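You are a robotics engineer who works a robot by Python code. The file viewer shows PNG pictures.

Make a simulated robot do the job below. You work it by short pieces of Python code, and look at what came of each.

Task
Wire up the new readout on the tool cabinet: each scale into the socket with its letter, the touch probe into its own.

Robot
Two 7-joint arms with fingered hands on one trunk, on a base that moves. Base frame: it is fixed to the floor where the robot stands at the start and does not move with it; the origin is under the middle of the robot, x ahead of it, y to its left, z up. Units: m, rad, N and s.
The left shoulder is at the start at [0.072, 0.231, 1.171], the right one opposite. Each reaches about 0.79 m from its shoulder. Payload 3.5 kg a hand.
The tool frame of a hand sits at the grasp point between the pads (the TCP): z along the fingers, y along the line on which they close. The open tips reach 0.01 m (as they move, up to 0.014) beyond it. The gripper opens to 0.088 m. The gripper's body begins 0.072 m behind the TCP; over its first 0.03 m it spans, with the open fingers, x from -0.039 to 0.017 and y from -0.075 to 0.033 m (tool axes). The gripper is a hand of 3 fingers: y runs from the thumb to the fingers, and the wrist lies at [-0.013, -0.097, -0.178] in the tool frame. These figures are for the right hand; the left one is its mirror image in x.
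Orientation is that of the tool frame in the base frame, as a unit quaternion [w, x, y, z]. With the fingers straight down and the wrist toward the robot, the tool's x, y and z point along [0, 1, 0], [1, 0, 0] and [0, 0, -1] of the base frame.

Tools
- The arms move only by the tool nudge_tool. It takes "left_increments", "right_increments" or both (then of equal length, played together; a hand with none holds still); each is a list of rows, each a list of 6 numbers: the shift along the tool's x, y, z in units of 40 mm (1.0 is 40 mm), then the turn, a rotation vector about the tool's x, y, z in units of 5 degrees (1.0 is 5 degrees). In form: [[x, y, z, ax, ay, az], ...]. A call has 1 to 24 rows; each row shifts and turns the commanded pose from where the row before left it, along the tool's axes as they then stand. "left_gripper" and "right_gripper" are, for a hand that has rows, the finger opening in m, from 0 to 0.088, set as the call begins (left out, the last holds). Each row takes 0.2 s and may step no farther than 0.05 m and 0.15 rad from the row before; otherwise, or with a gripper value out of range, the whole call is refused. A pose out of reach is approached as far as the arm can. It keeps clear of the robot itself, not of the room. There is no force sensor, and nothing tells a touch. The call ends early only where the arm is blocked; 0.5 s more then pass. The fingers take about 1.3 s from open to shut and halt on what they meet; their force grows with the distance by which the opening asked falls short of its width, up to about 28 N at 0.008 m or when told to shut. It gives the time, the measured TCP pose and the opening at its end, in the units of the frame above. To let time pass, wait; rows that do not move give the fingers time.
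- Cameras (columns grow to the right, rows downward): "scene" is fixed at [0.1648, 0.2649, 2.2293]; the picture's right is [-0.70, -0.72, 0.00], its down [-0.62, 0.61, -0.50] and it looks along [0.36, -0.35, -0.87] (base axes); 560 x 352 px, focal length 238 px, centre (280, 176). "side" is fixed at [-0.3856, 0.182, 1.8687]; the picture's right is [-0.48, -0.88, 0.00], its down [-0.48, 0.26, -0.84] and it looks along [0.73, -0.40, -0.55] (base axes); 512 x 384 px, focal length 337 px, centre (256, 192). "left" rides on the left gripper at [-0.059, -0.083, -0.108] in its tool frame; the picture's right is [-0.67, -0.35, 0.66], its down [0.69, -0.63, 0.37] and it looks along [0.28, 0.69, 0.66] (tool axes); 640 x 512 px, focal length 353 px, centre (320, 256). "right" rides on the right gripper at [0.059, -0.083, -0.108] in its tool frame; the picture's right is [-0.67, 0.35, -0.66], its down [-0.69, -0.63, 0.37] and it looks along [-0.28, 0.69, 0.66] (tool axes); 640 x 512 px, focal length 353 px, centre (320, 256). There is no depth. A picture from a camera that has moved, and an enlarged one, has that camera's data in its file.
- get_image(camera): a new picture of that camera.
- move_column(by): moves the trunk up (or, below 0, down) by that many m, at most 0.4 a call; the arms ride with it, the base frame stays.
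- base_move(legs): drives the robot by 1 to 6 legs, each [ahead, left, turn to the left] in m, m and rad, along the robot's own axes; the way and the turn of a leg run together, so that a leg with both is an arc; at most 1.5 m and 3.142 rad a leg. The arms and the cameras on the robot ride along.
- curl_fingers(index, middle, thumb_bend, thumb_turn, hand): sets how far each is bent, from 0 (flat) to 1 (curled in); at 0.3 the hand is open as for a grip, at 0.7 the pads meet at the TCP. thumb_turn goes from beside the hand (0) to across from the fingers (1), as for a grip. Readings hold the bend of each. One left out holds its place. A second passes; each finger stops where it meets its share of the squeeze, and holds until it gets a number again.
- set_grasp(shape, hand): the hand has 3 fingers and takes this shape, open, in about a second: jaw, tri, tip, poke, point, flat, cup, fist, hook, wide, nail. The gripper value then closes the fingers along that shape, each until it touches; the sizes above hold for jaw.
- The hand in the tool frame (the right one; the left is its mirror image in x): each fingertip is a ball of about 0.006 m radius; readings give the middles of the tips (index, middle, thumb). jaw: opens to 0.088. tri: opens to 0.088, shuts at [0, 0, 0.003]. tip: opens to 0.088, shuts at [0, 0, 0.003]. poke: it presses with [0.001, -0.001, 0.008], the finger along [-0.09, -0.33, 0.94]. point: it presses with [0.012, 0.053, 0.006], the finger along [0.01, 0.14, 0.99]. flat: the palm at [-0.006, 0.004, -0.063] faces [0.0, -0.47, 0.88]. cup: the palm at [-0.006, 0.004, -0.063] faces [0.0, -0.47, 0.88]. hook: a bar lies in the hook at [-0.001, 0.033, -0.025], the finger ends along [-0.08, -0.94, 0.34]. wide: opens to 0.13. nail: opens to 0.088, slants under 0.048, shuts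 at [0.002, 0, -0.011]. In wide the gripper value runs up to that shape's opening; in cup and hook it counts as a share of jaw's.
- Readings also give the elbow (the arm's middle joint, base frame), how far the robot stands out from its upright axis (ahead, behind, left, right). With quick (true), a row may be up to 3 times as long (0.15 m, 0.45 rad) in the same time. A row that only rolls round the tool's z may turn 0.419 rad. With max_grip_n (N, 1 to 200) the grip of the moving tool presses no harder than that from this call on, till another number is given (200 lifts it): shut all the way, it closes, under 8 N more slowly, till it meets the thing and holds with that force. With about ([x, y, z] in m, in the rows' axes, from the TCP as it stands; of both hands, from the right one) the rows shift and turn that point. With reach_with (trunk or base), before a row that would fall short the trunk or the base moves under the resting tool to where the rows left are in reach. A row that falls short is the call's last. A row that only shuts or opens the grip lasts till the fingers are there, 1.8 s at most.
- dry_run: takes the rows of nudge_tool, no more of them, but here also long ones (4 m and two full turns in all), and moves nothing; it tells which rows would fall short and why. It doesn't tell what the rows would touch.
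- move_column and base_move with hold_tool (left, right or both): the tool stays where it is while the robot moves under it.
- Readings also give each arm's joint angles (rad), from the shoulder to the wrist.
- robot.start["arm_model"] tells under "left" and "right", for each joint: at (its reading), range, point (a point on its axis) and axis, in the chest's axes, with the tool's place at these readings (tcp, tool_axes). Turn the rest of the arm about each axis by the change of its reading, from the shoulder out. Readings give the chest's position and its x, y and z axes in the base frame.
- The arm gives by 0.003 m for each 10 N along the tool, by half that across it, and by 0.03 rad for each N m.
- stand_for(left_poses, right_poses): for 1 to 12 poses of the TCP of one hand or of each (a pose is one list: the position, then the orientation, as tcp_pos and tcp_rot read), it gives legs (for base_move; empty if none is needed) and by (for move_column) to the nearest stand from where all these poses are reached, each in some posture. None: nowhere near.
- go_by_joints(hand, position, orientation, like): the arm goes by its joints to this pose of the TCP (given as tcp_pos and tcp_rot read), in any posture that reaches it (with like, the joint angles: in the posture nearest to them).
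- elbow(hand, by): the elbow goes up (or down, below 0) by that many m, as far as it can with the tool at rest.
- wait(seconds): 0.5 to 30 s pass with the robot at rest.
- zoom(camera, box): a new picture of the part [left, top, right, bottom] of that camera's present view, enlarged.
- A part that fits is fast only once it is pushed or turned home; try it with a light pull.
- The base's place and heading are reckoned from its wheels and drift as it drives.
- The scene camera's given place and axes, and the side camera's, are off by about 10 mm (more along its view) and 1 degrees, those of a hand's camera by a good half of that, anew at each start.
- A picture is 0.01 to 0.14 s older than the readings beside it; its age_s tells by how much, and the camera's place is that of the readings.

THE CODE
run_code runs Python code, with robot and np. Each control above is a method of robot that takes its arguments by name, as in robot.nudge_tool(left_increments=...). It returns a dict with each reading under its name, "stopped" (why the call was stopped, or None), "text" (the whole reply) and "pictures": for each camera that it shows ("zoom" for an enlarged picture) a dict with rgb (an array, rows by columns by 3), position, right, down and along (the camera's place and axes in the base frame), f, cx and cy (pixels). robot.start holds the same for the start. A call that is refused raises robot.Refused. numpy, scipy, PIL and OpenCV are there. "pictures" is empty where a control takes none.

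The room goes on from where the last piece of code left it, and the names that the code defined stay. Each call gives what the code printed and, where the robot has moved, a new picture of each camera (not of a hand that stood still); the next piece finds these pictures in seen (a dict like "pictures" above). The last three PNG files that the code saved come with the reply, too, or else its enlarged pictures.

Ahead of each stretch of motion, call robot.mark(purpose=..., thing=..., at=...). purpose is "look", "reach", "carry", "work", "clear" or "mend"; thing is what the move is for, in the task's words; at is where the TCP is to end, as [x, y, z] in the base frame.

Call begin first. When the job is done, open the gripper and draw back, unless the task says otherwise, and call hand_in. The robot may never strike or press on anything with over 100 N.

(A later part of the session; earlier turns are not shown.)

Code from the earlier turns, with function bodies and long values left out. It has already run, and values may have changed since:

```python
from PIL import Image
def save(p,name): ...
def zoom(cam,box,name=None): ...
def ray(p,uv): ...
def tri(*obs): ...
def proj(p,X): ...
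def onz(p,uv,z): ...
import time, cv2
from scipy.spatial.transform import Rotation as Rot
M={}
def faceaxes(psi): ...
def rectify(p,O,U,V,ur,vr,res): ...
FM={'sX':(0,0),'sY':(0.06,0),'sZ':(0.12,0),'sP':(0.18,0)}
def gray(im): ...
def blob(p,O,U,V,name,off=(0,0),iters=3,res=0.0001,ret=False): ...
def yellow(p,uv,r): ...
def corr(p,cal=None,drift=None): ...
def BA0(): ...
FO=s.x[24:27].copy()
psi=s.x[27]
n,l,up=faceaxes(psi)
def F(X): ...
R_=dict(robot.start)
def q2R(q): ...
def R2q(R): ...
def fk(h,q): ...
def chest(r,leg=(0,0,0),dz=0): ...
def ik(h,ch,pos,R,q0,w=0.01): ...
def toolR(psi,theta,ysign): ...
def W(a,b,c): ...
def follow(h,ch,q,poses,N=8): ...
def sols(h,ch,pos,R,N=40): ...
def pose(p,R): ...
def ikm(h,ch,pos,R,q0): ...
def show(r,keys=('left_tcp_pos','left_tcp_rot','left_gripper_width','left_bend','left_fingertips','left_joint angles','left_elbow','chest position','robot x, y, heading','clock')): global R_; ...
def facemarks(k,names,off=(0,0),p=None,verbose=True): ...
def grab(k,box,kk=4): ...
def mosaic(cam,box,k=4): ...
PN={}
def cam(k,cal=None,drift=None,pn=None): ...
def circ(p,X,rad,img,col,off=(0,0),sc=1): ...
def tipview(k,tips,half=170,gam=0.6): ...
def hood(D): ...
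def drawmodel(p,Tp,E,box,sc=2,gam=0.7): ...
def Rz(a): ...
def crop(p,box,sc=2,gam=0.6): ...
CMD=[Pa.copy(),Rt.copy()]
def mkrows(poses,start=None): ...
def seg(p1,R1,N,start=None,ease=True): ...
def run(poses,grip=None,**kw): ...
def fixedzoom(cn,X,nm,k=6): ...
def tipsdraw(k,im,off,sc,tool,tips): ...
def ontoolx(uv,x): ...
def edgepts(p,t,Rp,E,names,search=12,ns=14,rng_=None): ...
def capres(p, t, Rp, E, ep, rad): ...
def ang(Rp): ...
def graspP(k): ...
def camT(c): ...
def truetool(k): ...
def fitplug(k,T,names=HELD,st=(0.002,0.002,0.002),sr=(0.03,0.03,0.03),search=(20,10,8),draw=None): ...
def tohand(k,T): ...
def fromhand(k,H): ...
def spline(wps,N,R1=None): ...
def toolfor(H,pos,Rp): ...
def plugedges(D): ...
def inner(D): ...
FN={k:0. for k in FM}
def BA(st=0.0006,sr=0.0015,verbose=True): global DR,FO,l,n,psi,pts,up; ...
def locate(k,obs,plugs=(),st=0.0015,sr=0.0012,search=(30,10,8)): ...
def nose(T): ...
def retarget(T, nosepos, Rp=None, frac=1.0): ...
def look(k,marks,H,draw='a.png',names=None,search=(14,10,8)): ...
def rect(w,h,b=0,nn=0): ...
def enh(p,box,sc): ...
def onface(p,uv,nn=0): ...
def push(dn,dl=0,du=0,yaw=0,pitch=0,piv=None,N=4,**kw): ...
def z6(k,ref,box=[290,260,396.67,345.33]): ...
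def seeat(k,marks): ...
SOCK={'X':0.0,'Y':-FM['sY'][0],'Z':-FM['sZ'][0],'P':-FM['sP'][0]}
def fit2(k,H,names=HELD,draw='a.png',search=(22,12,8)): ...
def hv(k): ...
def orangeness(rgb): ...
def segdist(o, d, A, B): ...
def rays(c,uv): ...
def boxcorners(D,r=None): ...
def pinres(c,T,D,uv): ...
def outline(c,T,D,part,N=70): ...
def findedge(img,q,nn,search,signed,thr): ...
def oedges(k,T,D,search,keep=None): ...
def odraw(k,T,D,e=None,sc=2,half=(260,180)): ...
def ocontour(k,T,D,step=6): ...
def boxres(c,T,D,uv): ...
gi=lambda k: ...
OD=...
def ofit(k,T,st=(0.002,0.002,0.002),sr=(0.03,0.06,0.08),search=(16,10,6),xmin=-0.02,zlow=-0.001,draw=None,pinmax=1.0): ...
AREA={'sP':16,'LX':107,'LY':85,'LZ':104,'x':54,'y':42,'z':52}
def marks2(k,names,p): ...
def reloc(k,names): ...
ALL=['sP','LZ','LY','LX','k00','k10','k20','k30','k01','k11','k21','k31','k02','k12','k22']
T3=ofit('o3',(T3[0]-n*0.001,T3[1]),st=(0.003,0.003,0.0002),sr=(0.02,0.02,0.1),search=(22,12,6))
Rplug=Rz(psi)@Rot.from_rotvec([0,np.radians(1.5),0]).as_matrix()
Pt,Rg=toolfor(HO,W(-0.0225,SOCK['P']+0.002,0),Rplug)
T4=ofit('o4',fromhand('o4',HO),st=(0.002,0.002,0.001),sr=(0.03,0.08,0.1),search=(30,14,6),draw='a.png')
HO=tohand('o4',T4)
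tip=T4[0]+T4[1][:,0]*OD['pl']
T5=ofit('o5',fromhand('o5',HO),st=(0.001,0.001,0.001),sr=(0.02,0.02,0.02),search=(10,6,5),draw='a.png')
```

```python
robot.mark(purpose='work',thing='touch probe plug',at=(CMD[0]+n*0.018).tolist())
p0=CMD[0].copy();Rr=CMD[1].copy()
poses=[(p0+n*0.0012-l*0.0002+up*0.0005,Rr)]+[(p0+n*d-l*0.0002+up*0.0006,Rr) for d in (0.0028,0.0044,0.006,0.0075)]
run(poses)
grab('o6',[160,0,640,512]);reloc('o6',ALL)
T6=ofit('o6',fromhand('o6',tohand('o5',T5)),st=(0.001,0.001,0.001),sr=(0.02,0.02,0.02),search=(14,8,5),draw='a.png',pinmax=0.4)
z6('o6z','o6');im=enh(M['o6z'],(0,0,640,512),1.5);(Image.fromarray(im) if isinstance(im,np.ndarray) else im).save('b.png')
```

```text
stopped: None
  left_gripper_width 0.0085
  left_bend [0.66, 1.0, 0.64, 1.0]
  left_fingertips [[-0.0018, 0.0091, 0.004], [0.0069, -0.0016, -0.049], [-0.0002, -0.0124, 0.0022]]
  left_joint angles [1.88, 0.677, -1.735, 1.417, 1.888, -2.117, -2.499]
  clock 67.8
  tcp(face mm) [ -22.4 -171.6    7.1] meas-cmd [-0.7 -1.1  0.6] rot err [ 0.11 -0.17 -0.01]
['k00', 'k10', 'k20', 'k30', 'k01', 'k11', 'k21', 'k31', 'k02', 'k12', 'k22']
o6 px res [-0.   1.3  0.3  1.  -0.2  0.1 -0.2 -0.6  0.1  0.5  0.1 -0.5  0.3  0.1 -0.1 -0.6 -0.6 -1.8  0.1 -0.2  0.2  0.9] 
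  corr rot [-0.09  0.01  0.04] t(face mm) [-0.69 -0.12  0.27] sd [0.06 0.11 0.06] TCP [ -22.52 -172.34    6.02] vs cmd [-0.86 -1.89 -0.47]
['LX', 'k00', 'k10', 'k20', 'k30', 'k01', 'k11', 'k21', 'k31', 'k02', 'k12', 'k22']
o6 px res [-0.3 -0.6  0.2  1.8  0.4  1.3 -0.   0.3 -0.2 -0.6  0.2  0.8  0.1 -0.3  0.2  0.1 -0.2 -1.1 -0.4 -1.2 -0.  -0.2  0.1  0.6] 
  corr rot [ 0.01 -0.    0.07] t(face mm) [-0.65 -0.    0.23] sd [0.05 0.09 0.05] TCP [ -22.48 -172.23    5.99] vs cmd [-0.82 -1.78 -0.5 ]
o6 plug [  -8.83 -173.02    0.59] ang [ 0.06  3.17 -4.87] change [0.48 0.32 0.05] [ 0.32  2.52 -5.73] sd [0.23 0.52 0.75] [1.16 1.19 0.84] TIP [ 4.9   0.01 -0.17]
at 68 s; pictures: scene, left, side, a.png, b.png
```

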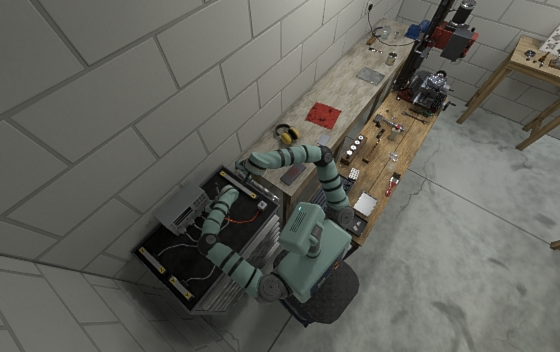

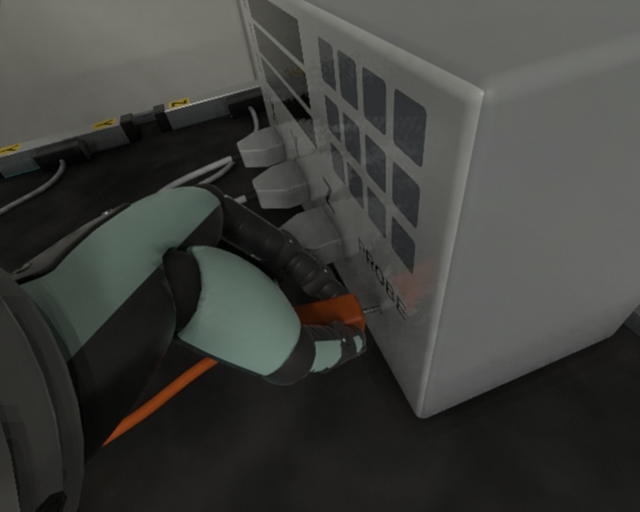

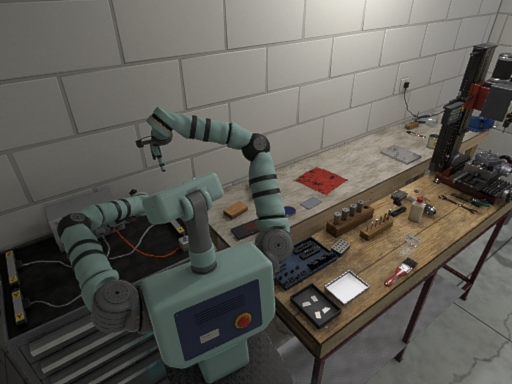

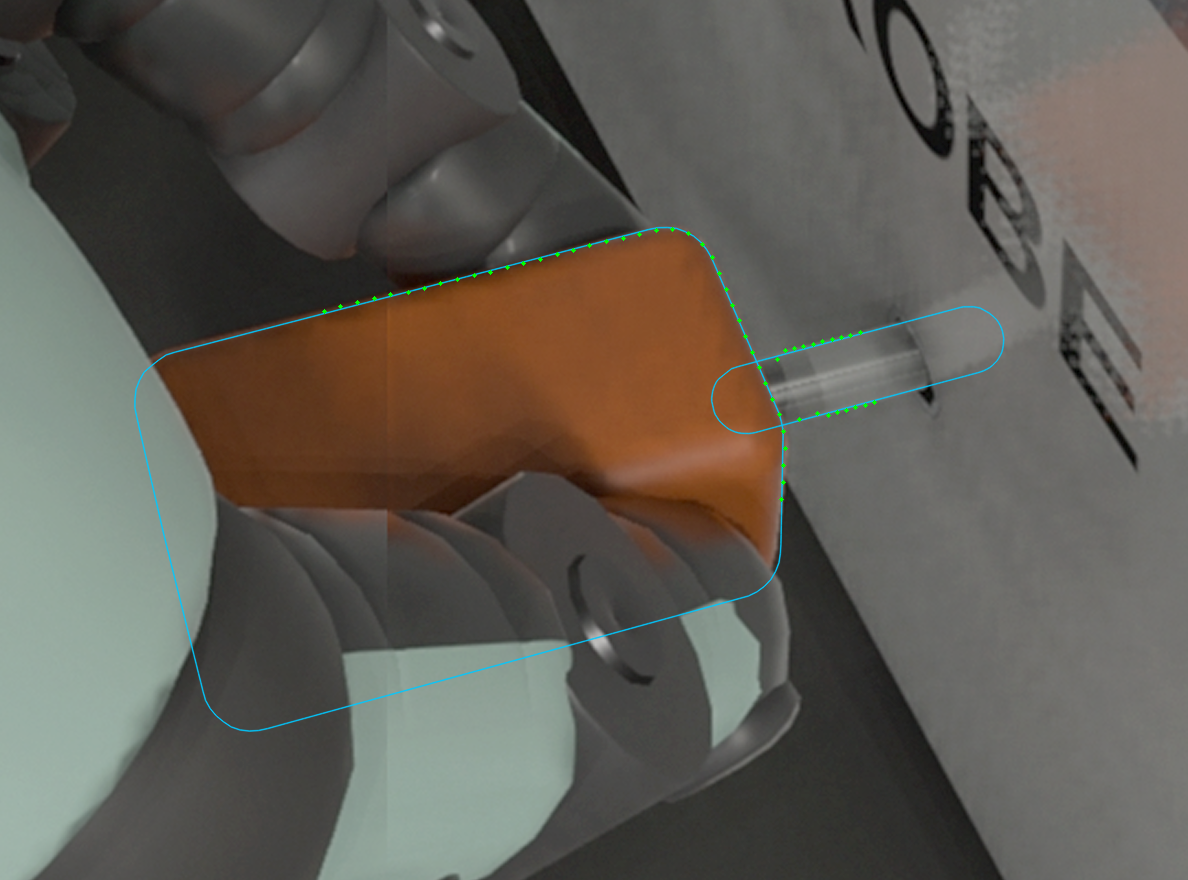

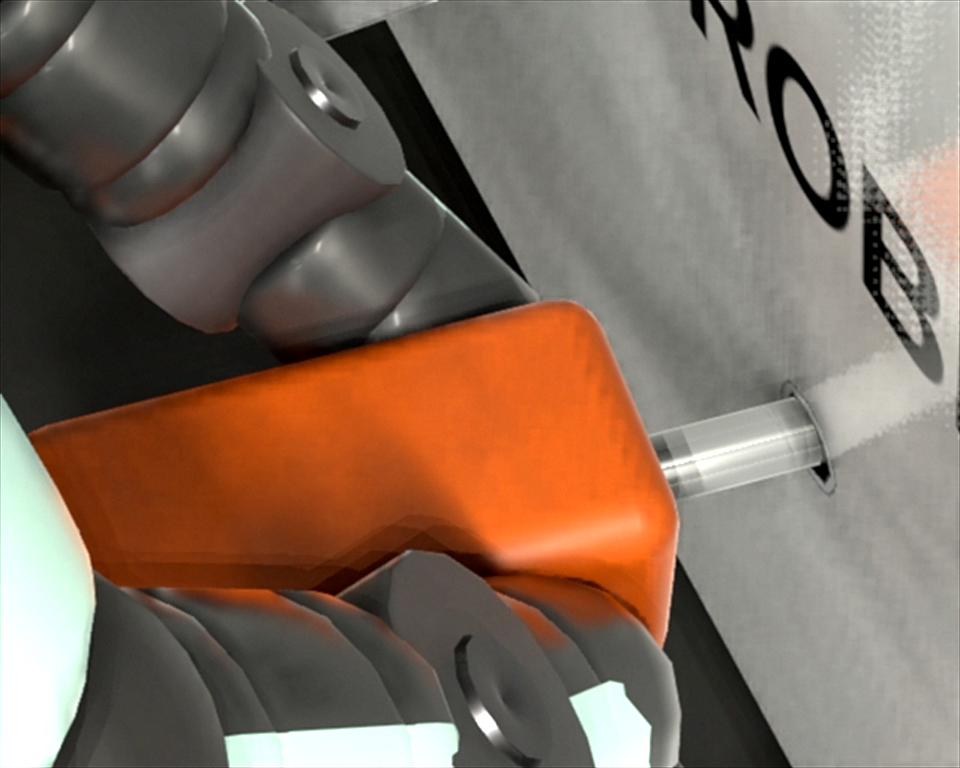

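```python
p0=CMD[0].copy();Rr=CMD[1].copy()
poses=[(p0+n*a+l*b+up*c,Rr) for a,b,c in ((0.0008,-0.0008,-0.0006),(0.002,-0.0014,-0.001),(0.0038,-0.0016,-0.0012),(0.0056,-0.0016,-0.0013),(0.0072,-0.0016,-0.0014))]
run(poses)
grab('o7',[160,0,640,512])
try: reloc('o7',ALL)
except Exception as e: print('reloc',e)
T7=ofit('o7',fromhand('o7',tohand('o6',T6)),st=(0.001,0.001,0.001),sr=(0.02,0.04,0.06),search=(18,10,5),draw='a.png',pinmax=0.05)
z6('o7z','o7');im=enh(M['o7z'],(0,0,640,512),1.5);(Image.fromarray(im) if isinstance(im,np.ndarray) else im).save('b.png')
```

```text
stopped: None
  left_gripper_width 0.0071
  left_bend [0.66, 1.0, 0.64, 1.0]
  left_fingertips [[-0.0014, 0.0091, 0.004], [0.0069, -0.0016, -0.049], [-0.0011, -0.0117, 0.002]]
  left_joint angles [1.869, 0.66, -1.726, 1.375, 1.878, -2.112, -2.529]
  clock 69.2
  tcp(face mm) [ -17.4 -172.2    6.6] meas-cmd [-2.9 -0.2  1.5] rot err [0.06 0.05 0.1 ]
['k20', 'k30', 'k01', 'k21', 'k31', 'k02', 'k12', 'k22']
o7 px res [ 0.3  2.4 -0.5 -1.3  0.   0.7  0.2  0.1 -0.1 -0.2 -0.3 -1.  -0.  -0.8  0.4  1.8] 
  corr rot [0.05 0.03 0.01] t(face mm) [ 1.25  0.02 -0.28] sd [0.07 0.16 0.08] TCP [ -17.15 -174.46    5.64] vs cmd [-2.69 -2.41  0.54]
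['LX', 'k20', 'k30', 'k01', 'k21', 'k31', 'k02', 'k12', 'k22']
o7 px res [-0.1 -0.2  0.4  2.5 -0.4 -1.3  0.   1.   0.2  0.1 -0.2 -0.3 -0.3 -0.9 -0.1 -0.9  0.4  1.7] 
  corr rot [0.12 0.03 0.02] t(face mm) [ 1.28  0.14 -0.31] sd [0.07 0.13 0.07] TCP [ -17.12 -174.34    5.6 ] vs cmd [-2.65 -2.29  0.51]
o7 plug [  -5.32 -174.54    0.24] ang [-0.17  2.02  1.39] change [-1.89  0.42 -0.03] [-0.38 -1.33  6.22] sd [0.22 0.61 0.79] [1.18 1.23 0.9 ] TIP [ 8.46 -0.   -0.24]
at 69 s; pictures: scene, left, side, a.png, b.png
```

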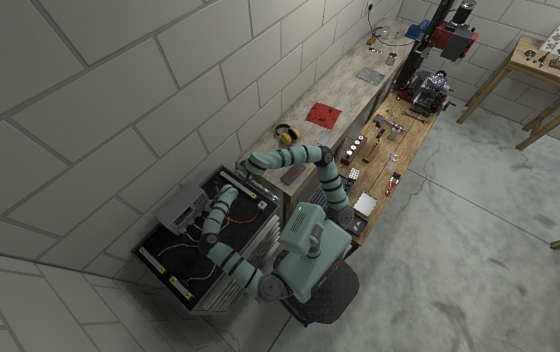

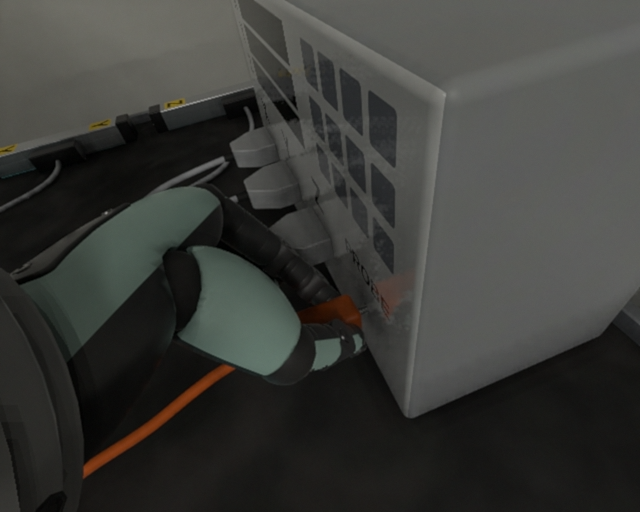

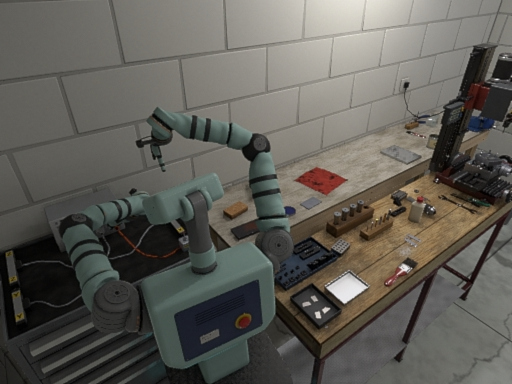

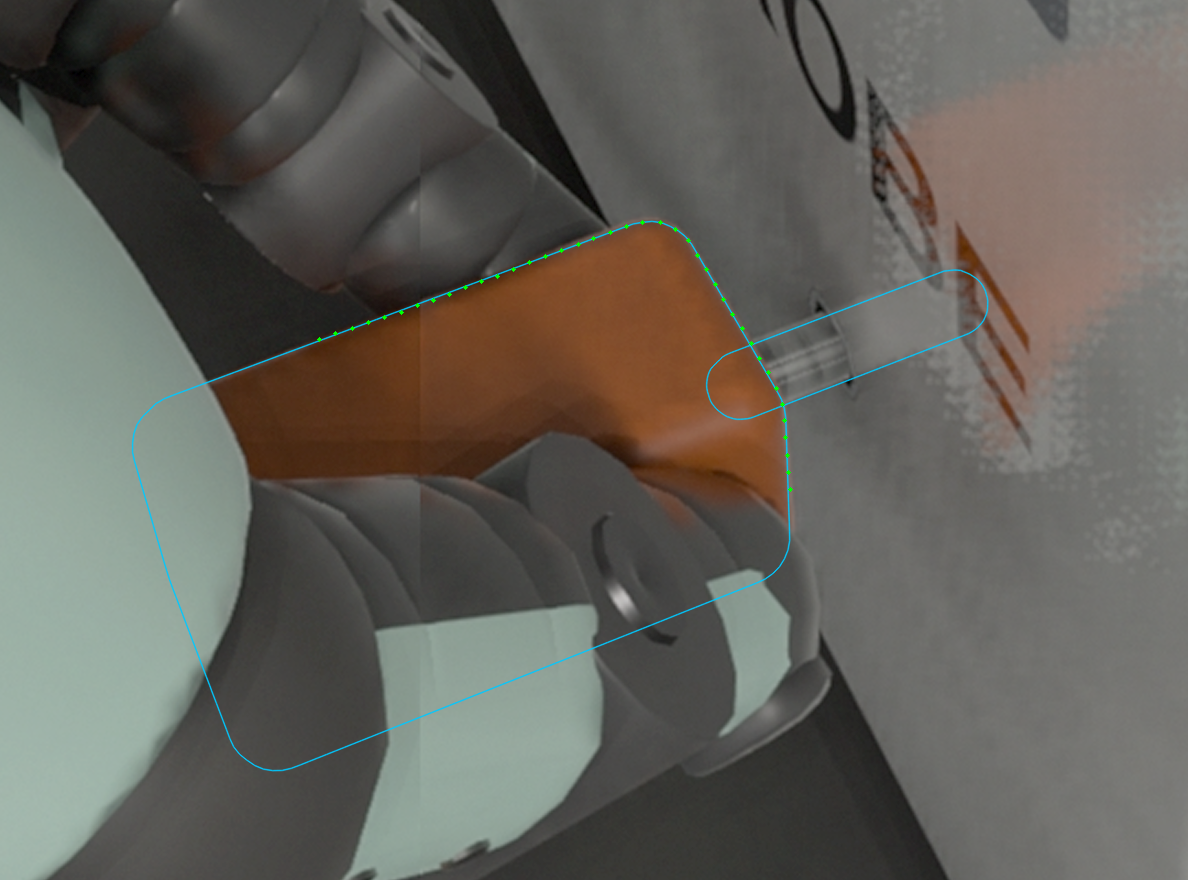

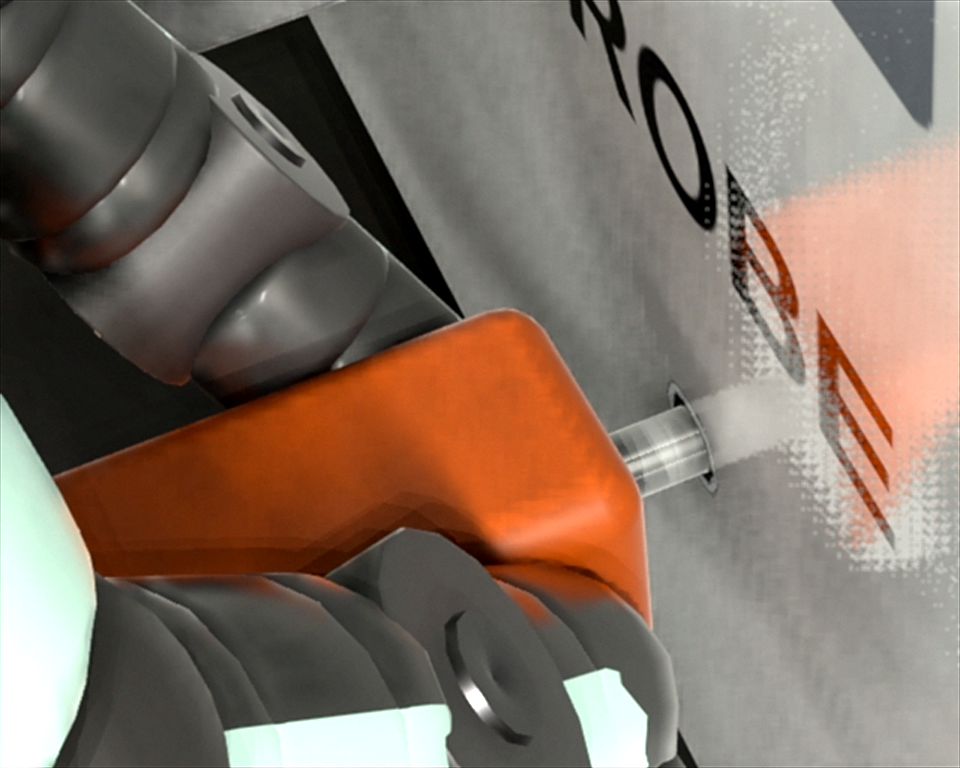

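```python
p0=CMD[0].copy();Rr=CMD[1].copy()
poses=[(p0+n*a+l*b+up*c,Rr) for a,b,c in ((0.0,0.0002,-0.0005),(0.0005,0.0002,-0.0007),(0.002,0.0002,-0.0009),(0.0038,0.0002,-0.0011),(0.0056,0.0002,-0.0013),(0.0074,0.0002,-0.0015))]
run(poses,grip=0.0,max_grip_n=200)
grab('o8',[160,0,640,512])
try: reloc('o8',ALL)
except Exception as e: print('reloc',e)
try: T8=ofit('o8',fromhand('o8',tohand('o7',T7)),st=(0.001,0.001,0.001),sr=(0.02,0.04,0.06),search=(18,10,5),draw='a.png',pinmax=-0.2)
except Exception as e: print('ofit',e)
z6('o8z','o8');im=enh(M['o8z'],(0,0,640,512),1.5);(Image.fromarray(im) if isinstance(im,np.ndarray) else im).save('b.png')
```

```text
stopped: None
  left_gripper_width 0.0061
  left_bend [0.66, 1.0, 0.64, 1.0]
  left_fingertips [[-0.0014, 0.0091, 0.004], [0.0069, -0.0016, -0.049], [-0.0012, -0.0121, 0.0022]]
  left_joint angles [1.857, 0.646, -1.717, 1.333, 1.859, -2.1, -2.56]
  clock 70.7
  tcp(face mm) [ -11.4 -172.9    4.9] meas-cmd [-4.4 -1.   1.3] rot err [-0.06  0.19  0.06]
['LX', 'k30', 'k21', 'k31', 'k12', 'k22']
o8 px res [ 0.2  0.5 -0.4 -1.  -0.3 -0.7  0.6  2.2 -1.2 -5.6  0.8  2. ] 
  corr rot [-0.01 -0.01  0.03] t(face mm) [0.25 0.56 1.36] sd [0.08 0.2  0.13] TCP [ -10.78 -174.26    5.11] vs cmd [-3.72 -2.42  1.51]
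['LX', 'k30', 'k21', 'k31', 'k12', 'k22']
o8 px res [ 0.2  0.5 -0.4 -1.  -0.3 -0.6  0.6  2.1 -1.2 -5.7  0.8  1.8] 
  corr rot [-0.01 -0.01  0.03] t(face mm) [0.25 0.54 1.36] sd [0.08 0.19 0.13] TCP [ -10.79 -174.28    5.11] vs cmd [-3.73 -2.43  1.52]
o8 plug [   0.14 -174.22   -0.24] ang [-0.32  0.76  0.05] change [-0.87  0.29 -0.04] [-0.09 -1.14 -1.37] sd [0.25 0.59 0.79] [1.12 1.17 0.86] TIP [13.94 -0.   -0.42]
at 71 s; pictures: scene, left, side, a.png, b.png
```

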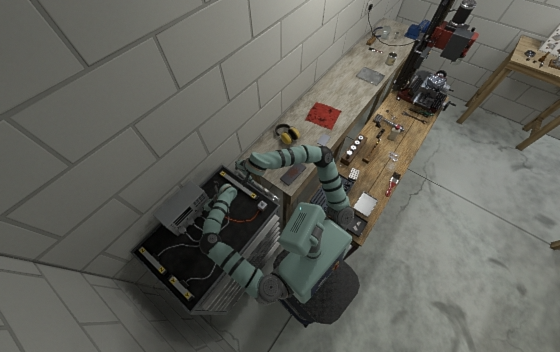

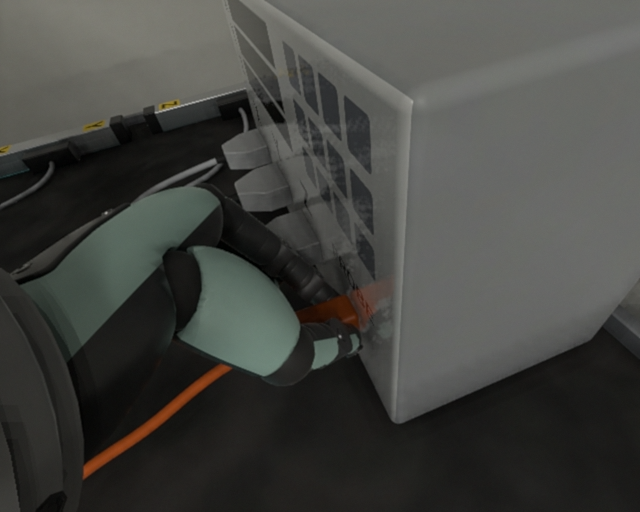

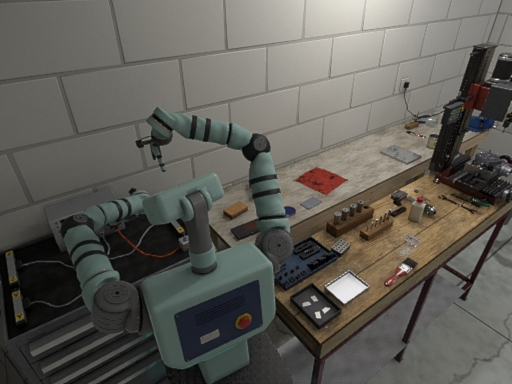

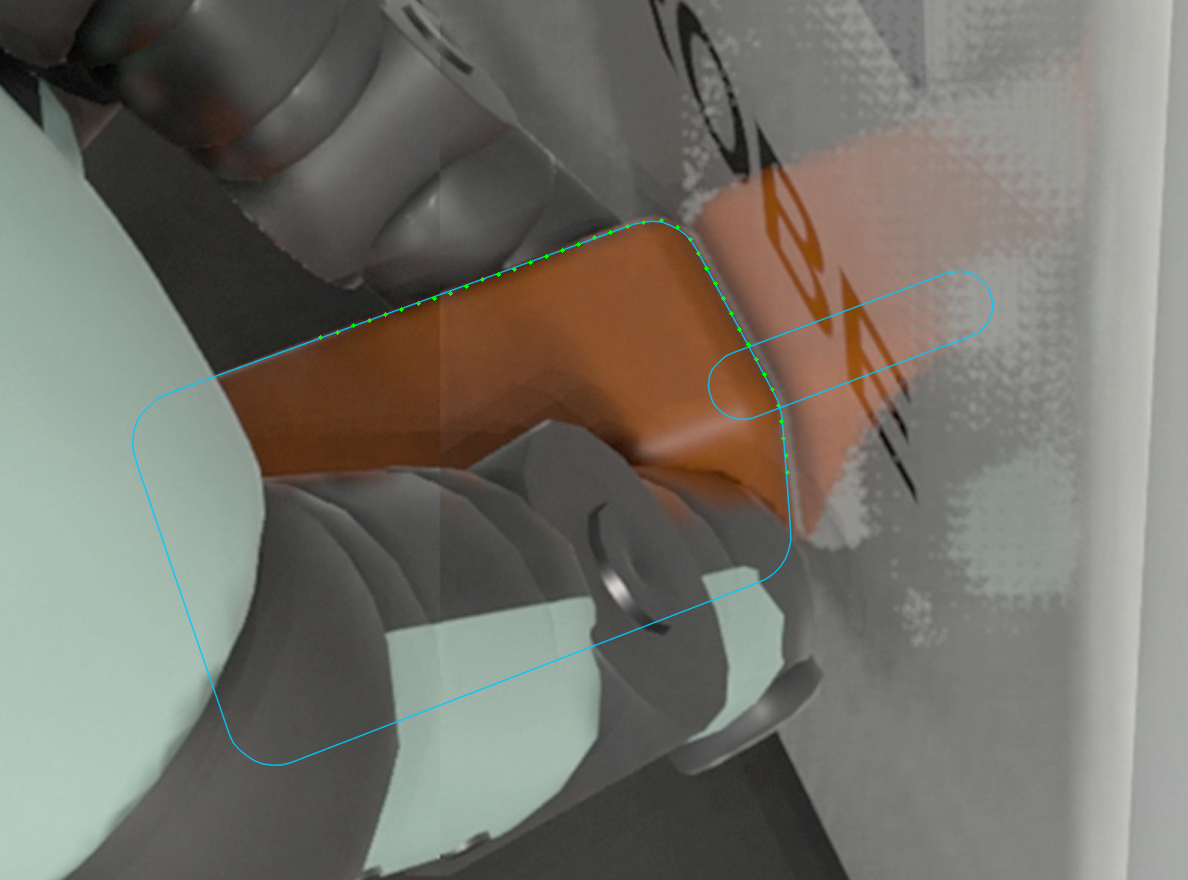

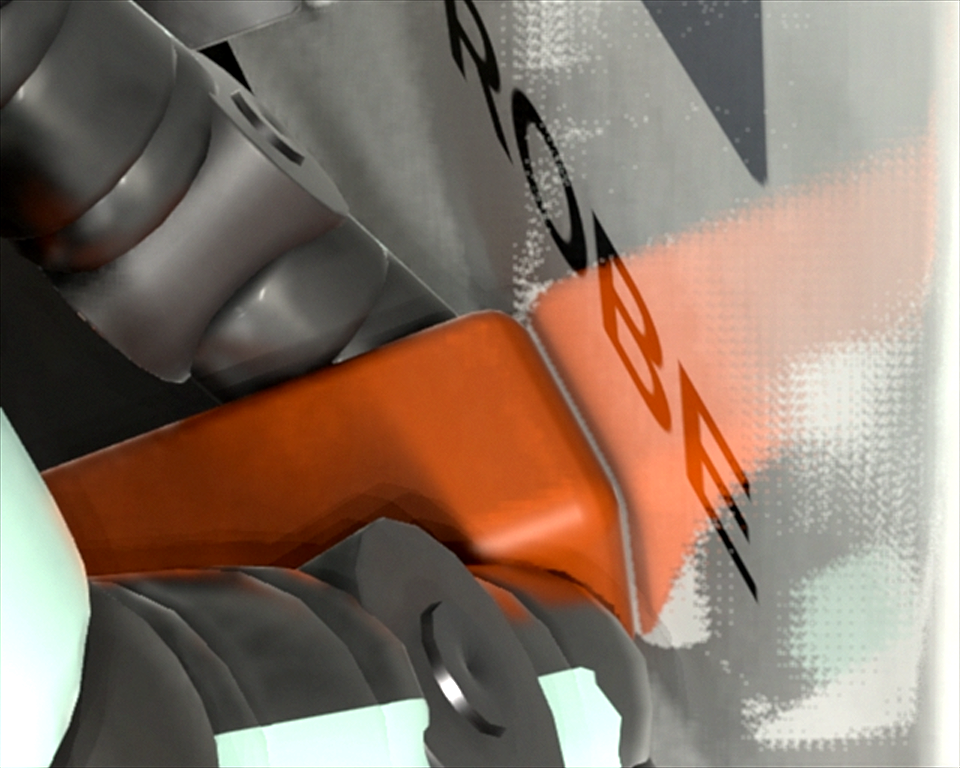

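```python
push(0.0022,0.0001,-0.0008,N=3)
grab('o9',[160,0,640,512])
try: reloc('o9',ALL)
except Exception as e: print('reloc',e)
try: T9=ofit('o9',fromhand('o9',tohand('o8',T8)),st=(0.001,0.001,0.001),sr=(0.02,0.04,0.06),search=(14,8,5),draw='a.png',pinmax=-0.2)
except Exception as e: print('ofit',e)
z6('o9z','o9');im=enh(M['o9z'],(0,0,640,512),1.5);(Image.fromarray(im) if isinstance(im,np.ndarray) else im).save('b.png')
```

```text
stopped: None
  left_gripper_width 0.0061
  left_bend [0.66, 1.0, 0.64, 1.0]
  left_fingertips [[-0.0014, 0.0091, 0.004], [0.0069, -0.0016, -0.049], [-0.0012, -0.0121, 0.0022]]
  left_joint angles [1.854, 0.642, -1.714, 1.323, 1.854, -2.096, -2.569]
  clock 71.5
  tcp(face mm) [ -10.5 -173.4    5. ] meas-cmd [-5.6 -1.7  2.2] rot err [ 0.09  0.05 -0.01]
['LX', 'k00', 'k30', 'k21', 'k31', 'k12', 'k22']
o9 px res [ 0.5 -0.  -0.   7.7 -0.2 -1.4 -0.3 -1.4  0.7  1.5 -1.5 -6.5  0.5  1.5] 
  corr rot [-0.01 -0.06 -0.04] t(face mm) [-0.19  0.17  0.57] sd [0.08 0.2  0.13] TCP [ -10.46 -174.27    4.9 ] vs cmd [-5.6  -2.53  2.11]
['LX', 'k30', 'k01', 'k21', 'k31', 'k12', 'k22']
o9 px res [ 0.2 -0.1 -0.2 -0.7  1.1  8.5 -0.5 -1.2  0.6  1.6 -2.1 -7.8  0.2  0.6] 
  corr rot [ 0.01 -0.07 -0.04] t(face mm) [-0.1   0.37  0.43] sd [0.07 0.14 0.08] TCP [ -10.37 -174.07    4.76] vs cmd [-5.51 -2.32  1.96]
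o9 plug [   0.21 -173.85   -0.61] ang [-0.44  0.55 -0.06] change [-0.35  0.17 -0.01] [-0.13 -0.27  0.  ] sd [0.22 0.59 0.77] [1.13 1.12 0.83] TIP [14.01  0.33 -0.74]
at 71 s; pictures: scene, side, a.png, b.png
```

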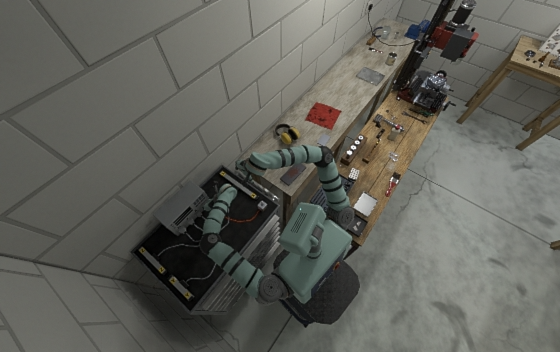

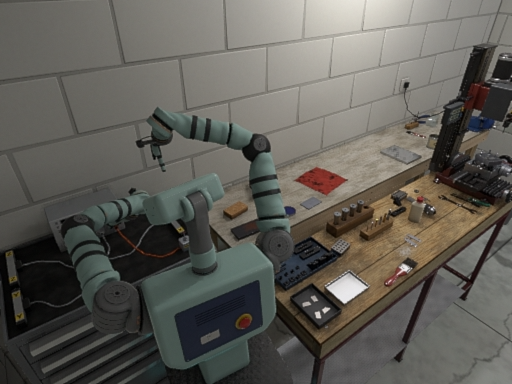

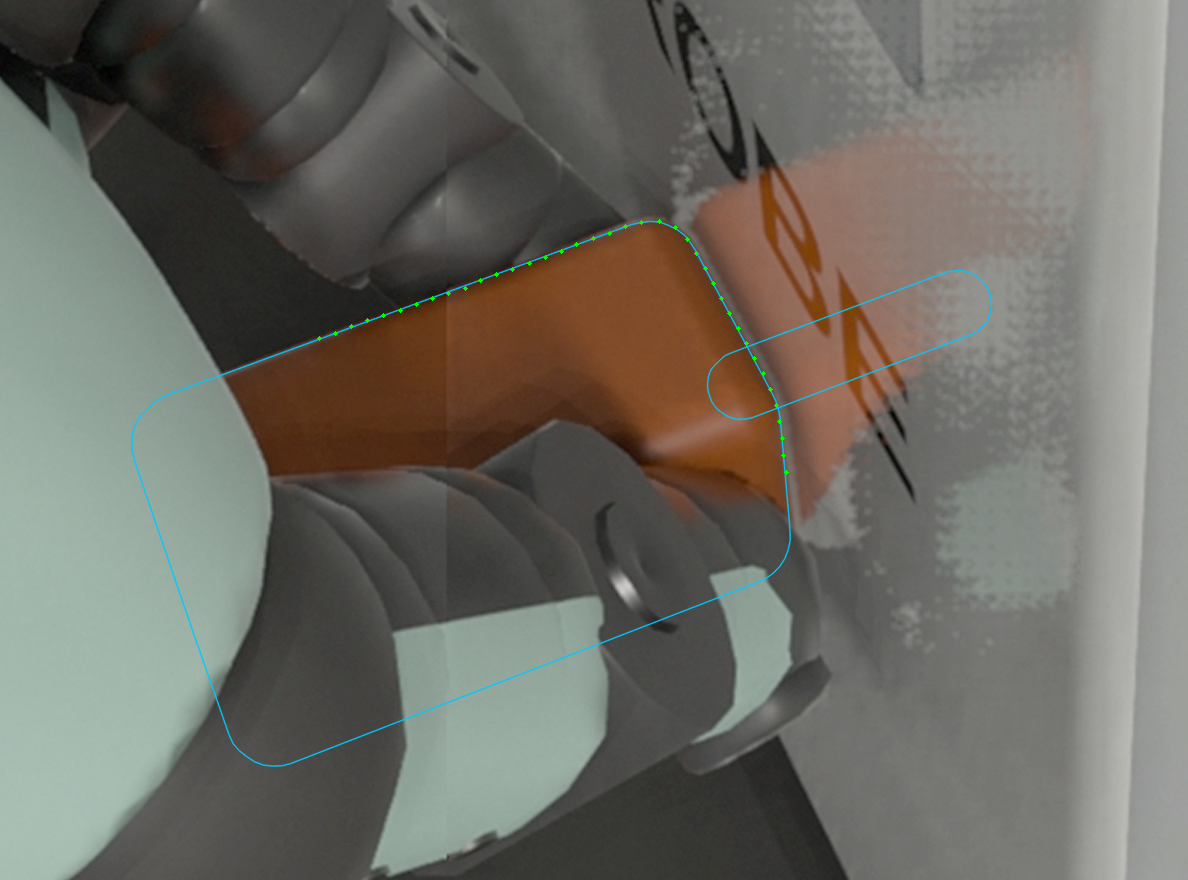

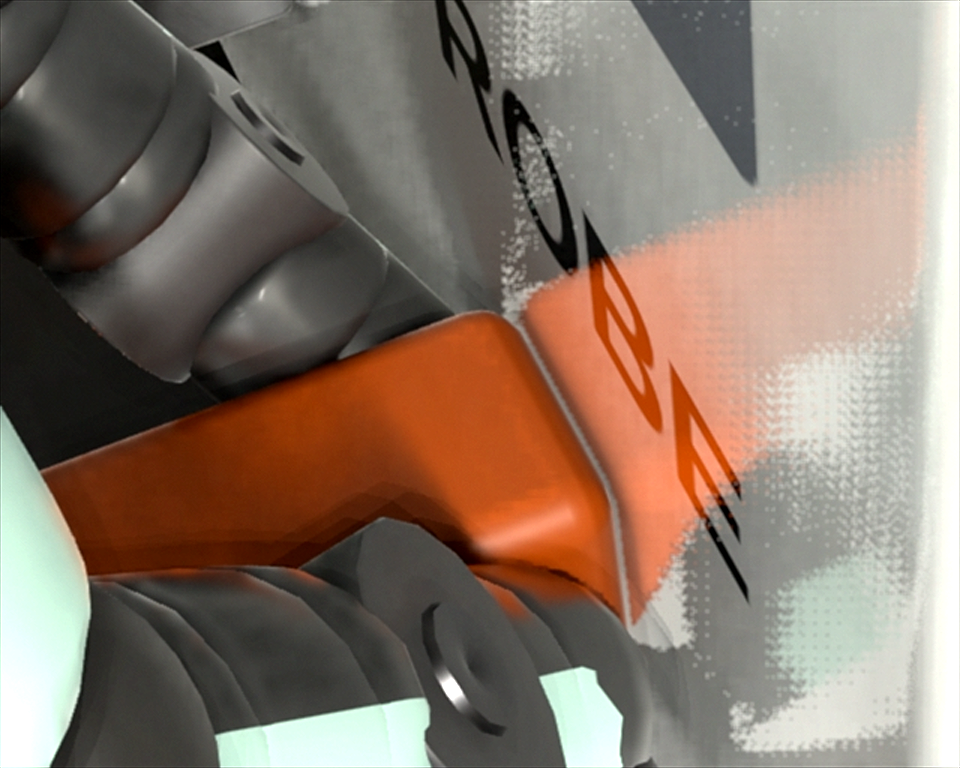

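```python
robot.mark(purpose='work',thing='touch probe plug (light pull)',at=(CMD[0]-n*0.0085+up*0.0026).tolist())
push(-0.0085,-0.0002,0.0026,N=5)
grab('o10',[160,0,640,512])
try: reloc('o10',ALL)
except Exception as e: print('reloc',e)
try: T10=ofit('o10',T9,st=(0.001,0.001,0.001),sr=(0.02,0.04,0.06),search=(14,8,5),draw='a.png',pinmax=-0.2)
except Exception as e: print('ofit',e)
z6('o10z','o10');im=enh(M['o10z'],(0,0,640,512),1.5);(Image.fromarray(im) if isinstance(im,np.ndarray) else im).save('b.png')
```

```text
stopped: None
  left_gripper_width 0.006
  left_bend [0.66, 1.0, 0.64, 1.0]
  left_fingertips [[-0.0014, 0.0091, 0.004], [0.0069, -0.0016, -0.049], [-0.0021, -0.0121, 0.0013]]
  left_joint angles [1.866, 0.658, -1.723, 1.365, 1.868, -2.108, -2.538]
  clock 72.8
  tcp(face mm) [ -12.8 -173.4    4.7] meas-cmd [ 0.6 -1.5 -0.7] rot err [ 0.14 -0.05 -0.12]
['k30', 'k01', 'k11', 'k21', 'k31', 'k02', 'k12', 'k22']
o10 px res [-0.  -0.8  0.6  3.5  0.7 -0.4 -0.2 -0.3 -0.2  0.8 -0.4 -0.7 -0.5 -1.6  0.2  3. ] 
  corr rot [ 0.12 -0.04 -0.05] t(face mm) [0.61 0.84 0.02] sd [0.08 0.18 0.09] TCP [ -12.63 -174.21    4.86] vs cmd [ 0.73 -2.26 -0.54]
['LX', 'k00', 'k30', 'k01', 'k11', 'k21', 'k31', 'k02', 'k12', 'k22']
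o10 px res [ 0.1 -0.6 -0.2  5.8  0.1 -0.9  0.6  3.7  0.7 -0.4 -0.2 -0.4 -0.2  0.4 -0.4 -0.7 -0.6 -1.5  0.3  2.5] 
  corr rot [ 0.16 -0.04 -0.05] t(face mm) [0.61 0.9  0.  ] sd [0.06 0.13 0.08] TCP [ -12.63 -174.15    4.84] vs cmd [ 0.73 -2.2  -0.56]
o10 plug [   0.17 -173.9    -0.72] ang [-0.59  0.42  0.41] change [-0.04 -0.05 -0.11] [-0.16 -0.13  0.47] sd [0.22 0.58 0.77] [1.13 1.13 0.84] TIP [13.97  0.4  -0.82]
at 73 s; pictures: scene, side, a.png, b.png
```

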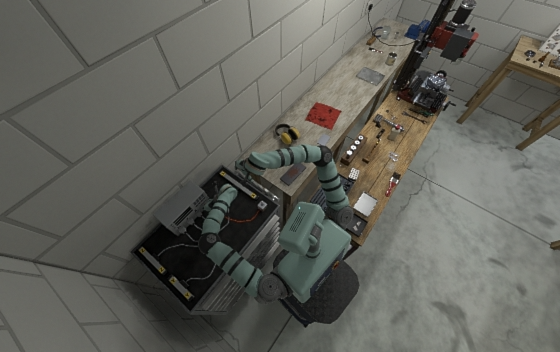

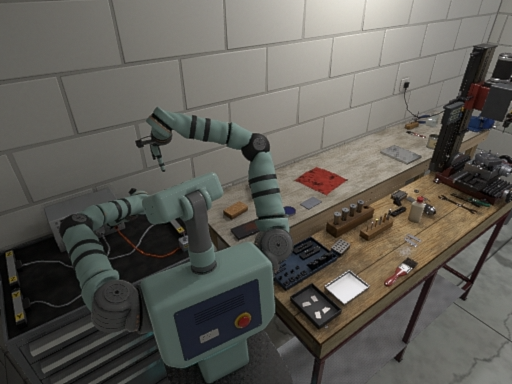

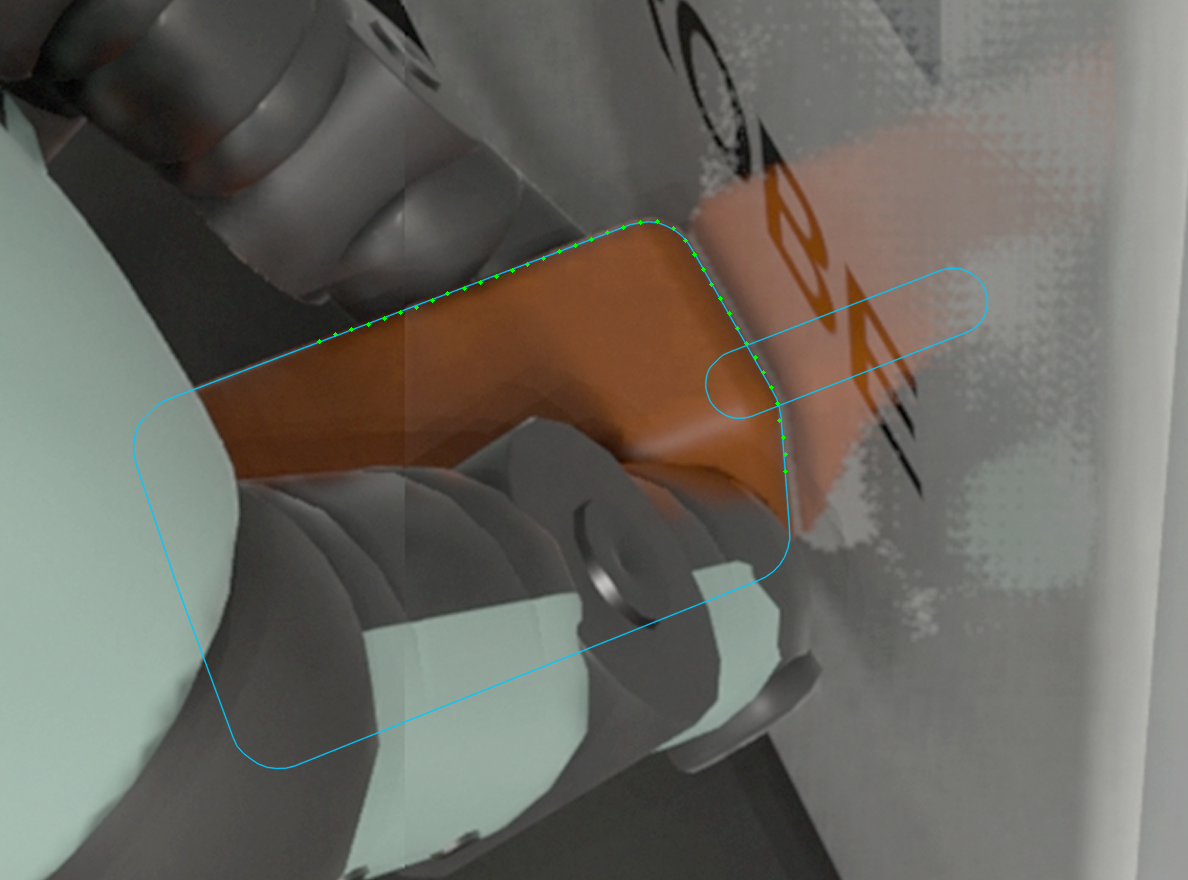

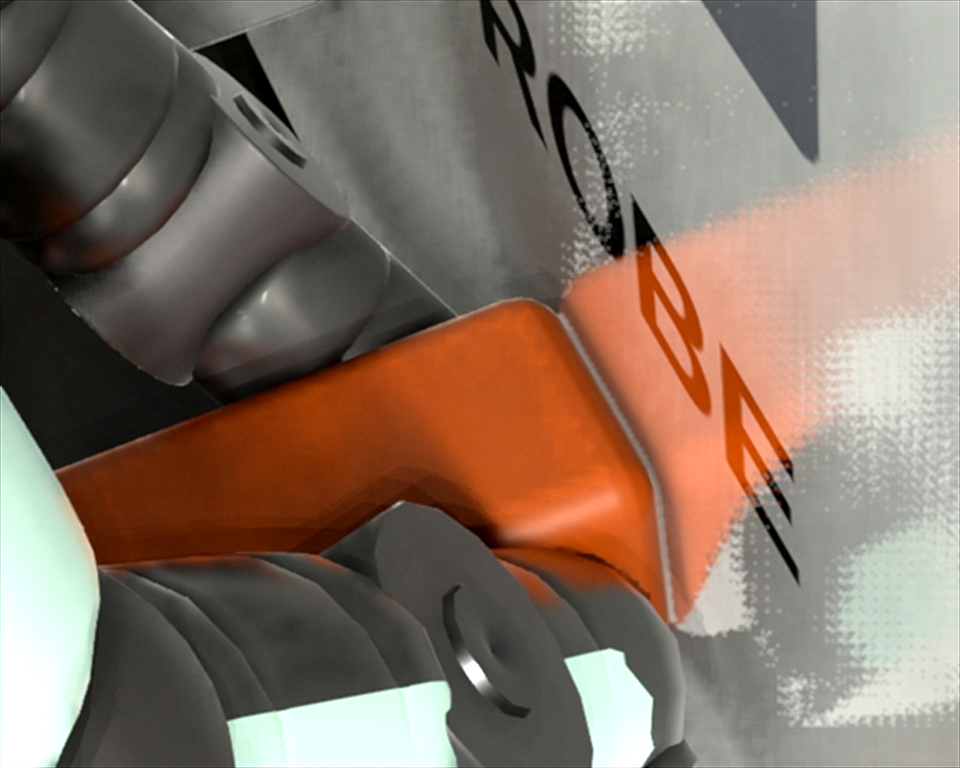

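```python
p0=CMD[0].copy();Rr=CMD[1].copy()
pa=p0-n*0.032+up*0.036
pend=W(-0.14,-0.172,0.135)
poses1=[(p0+n*0.001,Rr)]+seg(pa,Rr,4,start=(p0+n*0.001,Rr))
poses2=seg(pend,Rr,7,start=(pa,Rr))
print(robot.dry_run(left_increments=mkrows(poses1+poses2))['text'][:400])
robot.mark(purpose='clear',thing='touch probe plug',at=pend.tolist())
# let go first (a row that only works the grip), then leave along the fingers
run([(p0,Rr)]+seg(pa,Rr,4,start=(p0,Rr)),grip=0.034)
run(seg(pend,Rr,7),grip=0.088)
```

```text
every row is in reach
left fingertips at the last pose, as now bent (base frame): [[0.709, 0.172, 1.131], [0.673, 0.156, 1.169], [0.711, 0.151, 1.133]]
stopped: None
  left_gripper_width 0.0348
  left_bend [0.54, 0.93, 0.55, 1.0]
  left_fingertips [[0.0001, 0.0236, 0.003], [0.0079, -0.0025, -0.0398], [-0.0001, -0.0241, 0.0028]]
  left_joint angles [1.976, 0.728, -1.751, 1.534, 2.014, -2.19, -2.417]
  clock 75.2
  tcp(face mm) [ -47.2 -171.8   40.9] meas-cmd [-1.8  0.1 -0.5] rot err [ 0.   -0.17 -0.05]
stopped: None
  left_gripper_width 0.0784
  left_bend [0.33, 0.93, 0.35, 0.98]
  left_fingertips [[0.0002, 0.0451, 0.0028], [0.0079, -0.0025, -0.0398], [-0.0001, -0.0501, 0.0011]]
  left_joint angles [2.334, 0.846, -1.84, 1.859, 2.405, -2.302, -2.215]
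  clock 77.2
  tcp(face mm) [-140.8 -172.9  134.2] meas-cmd [-0.8 -0.9 -0.8] rot err [-0.05  0.04  0.06]
at 77 s; pictures: scene, left, side
```

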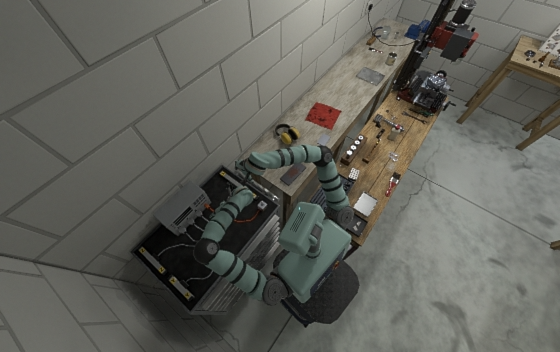

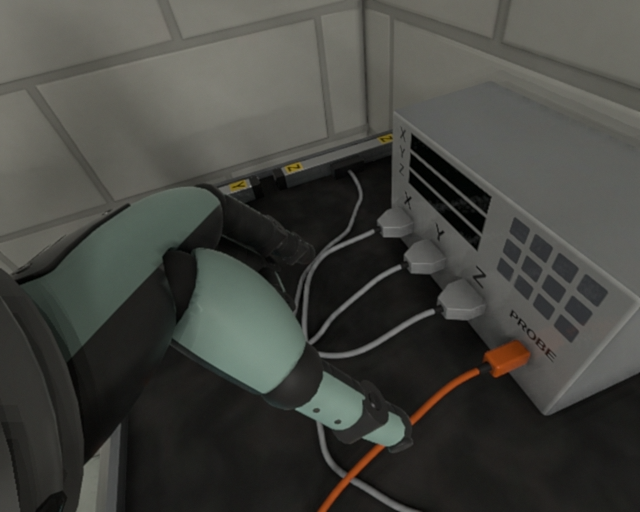

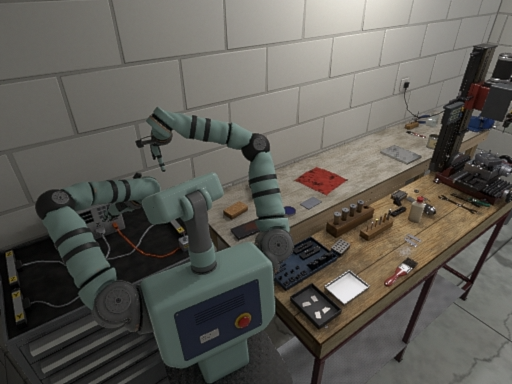

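```python
grab('f1',[240,130,640,450])
try: reloc('f1',ALL)
except Exception as e: print('reloc',e)
def sv(im,nm): (Image.fromarray(im) if isinstance(im,np.ndarray) else im).save(nm)
def zz(camn,box,nm,sc=1.6,gam=0.7):
    acc=np.mean([robot.zoom(camera=camn,box=box)['pictures']['zoom']['rgb'] for i in range(3)],0)
    a=(255*np.clip(acc/np.percentile(acc,99.5),0,1)**gam).astype(np.uint8)
    Image.fromarray(cv2.resize(a,None,fx=sc,fy=sc,interpolation=cv2.INTER_CUBIC)).save(nm)
zz('left',[350,185,510,313],'a.png',1.7)
zz('left',[425,270,575,390],'b.png',1.7)
zz('scene',[125,155,300,320],'c.png',2.2)
```

```text
['LZ', 'LY', 'LX', 'k00', 'k10', 'k20', 'k30', 'k01', 'k11', 'k21', 'k31', 'k02', 'k12', 'k22']
f1 px res [-0.  -0.2  0.1 -0.   0.3  0.2 -0.  -0.  -0.2 -0.1 -0.2  0.2 -0.2  0.3  0.  -0.2 -0.1 -0.3  0.   0.3 -0.2 -0.1  0.2 -0.2  0.  -0.3  0.3  0.2] 
  corr rot [ 0.03  0.03 -0.16] t(face mm) [-0.22  0.93 -0.87] sd [0.18 0.12 0.22] TCP [-140.59 -173.64  133.77] vs cmd [-0.59 -1.64 -1.23]
['LZ', 'LY', 'LX', 'k00', 'k10', 'k20', 'k30', 'k01', 'k11', 'k21', 'k31', 'k02', 'k12', 'k22']
f1 px res [-0.  -0.2  0.1 -0.1  0.3  0.3 -0.   0.  -0.2  0.1 -0.2  0.2 -0.2  0.3  0.  -0.2 -0.1 -0.3  0.   0.3 -0.2 -0.1  0.2 -0.2  0.  -0.3  0.3  0.2] 
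  corr rot [ 0.03  0.03 -0.16] t(face mm) [-0.24  0.93 -0.85] sd [0.18 0.12 0.22] TCP [-140.61 -173.64  133.79] vs cmd [-0.61 -1.64 -1.21]
at 83 s; pictures: a.png, b.png, c.png
```

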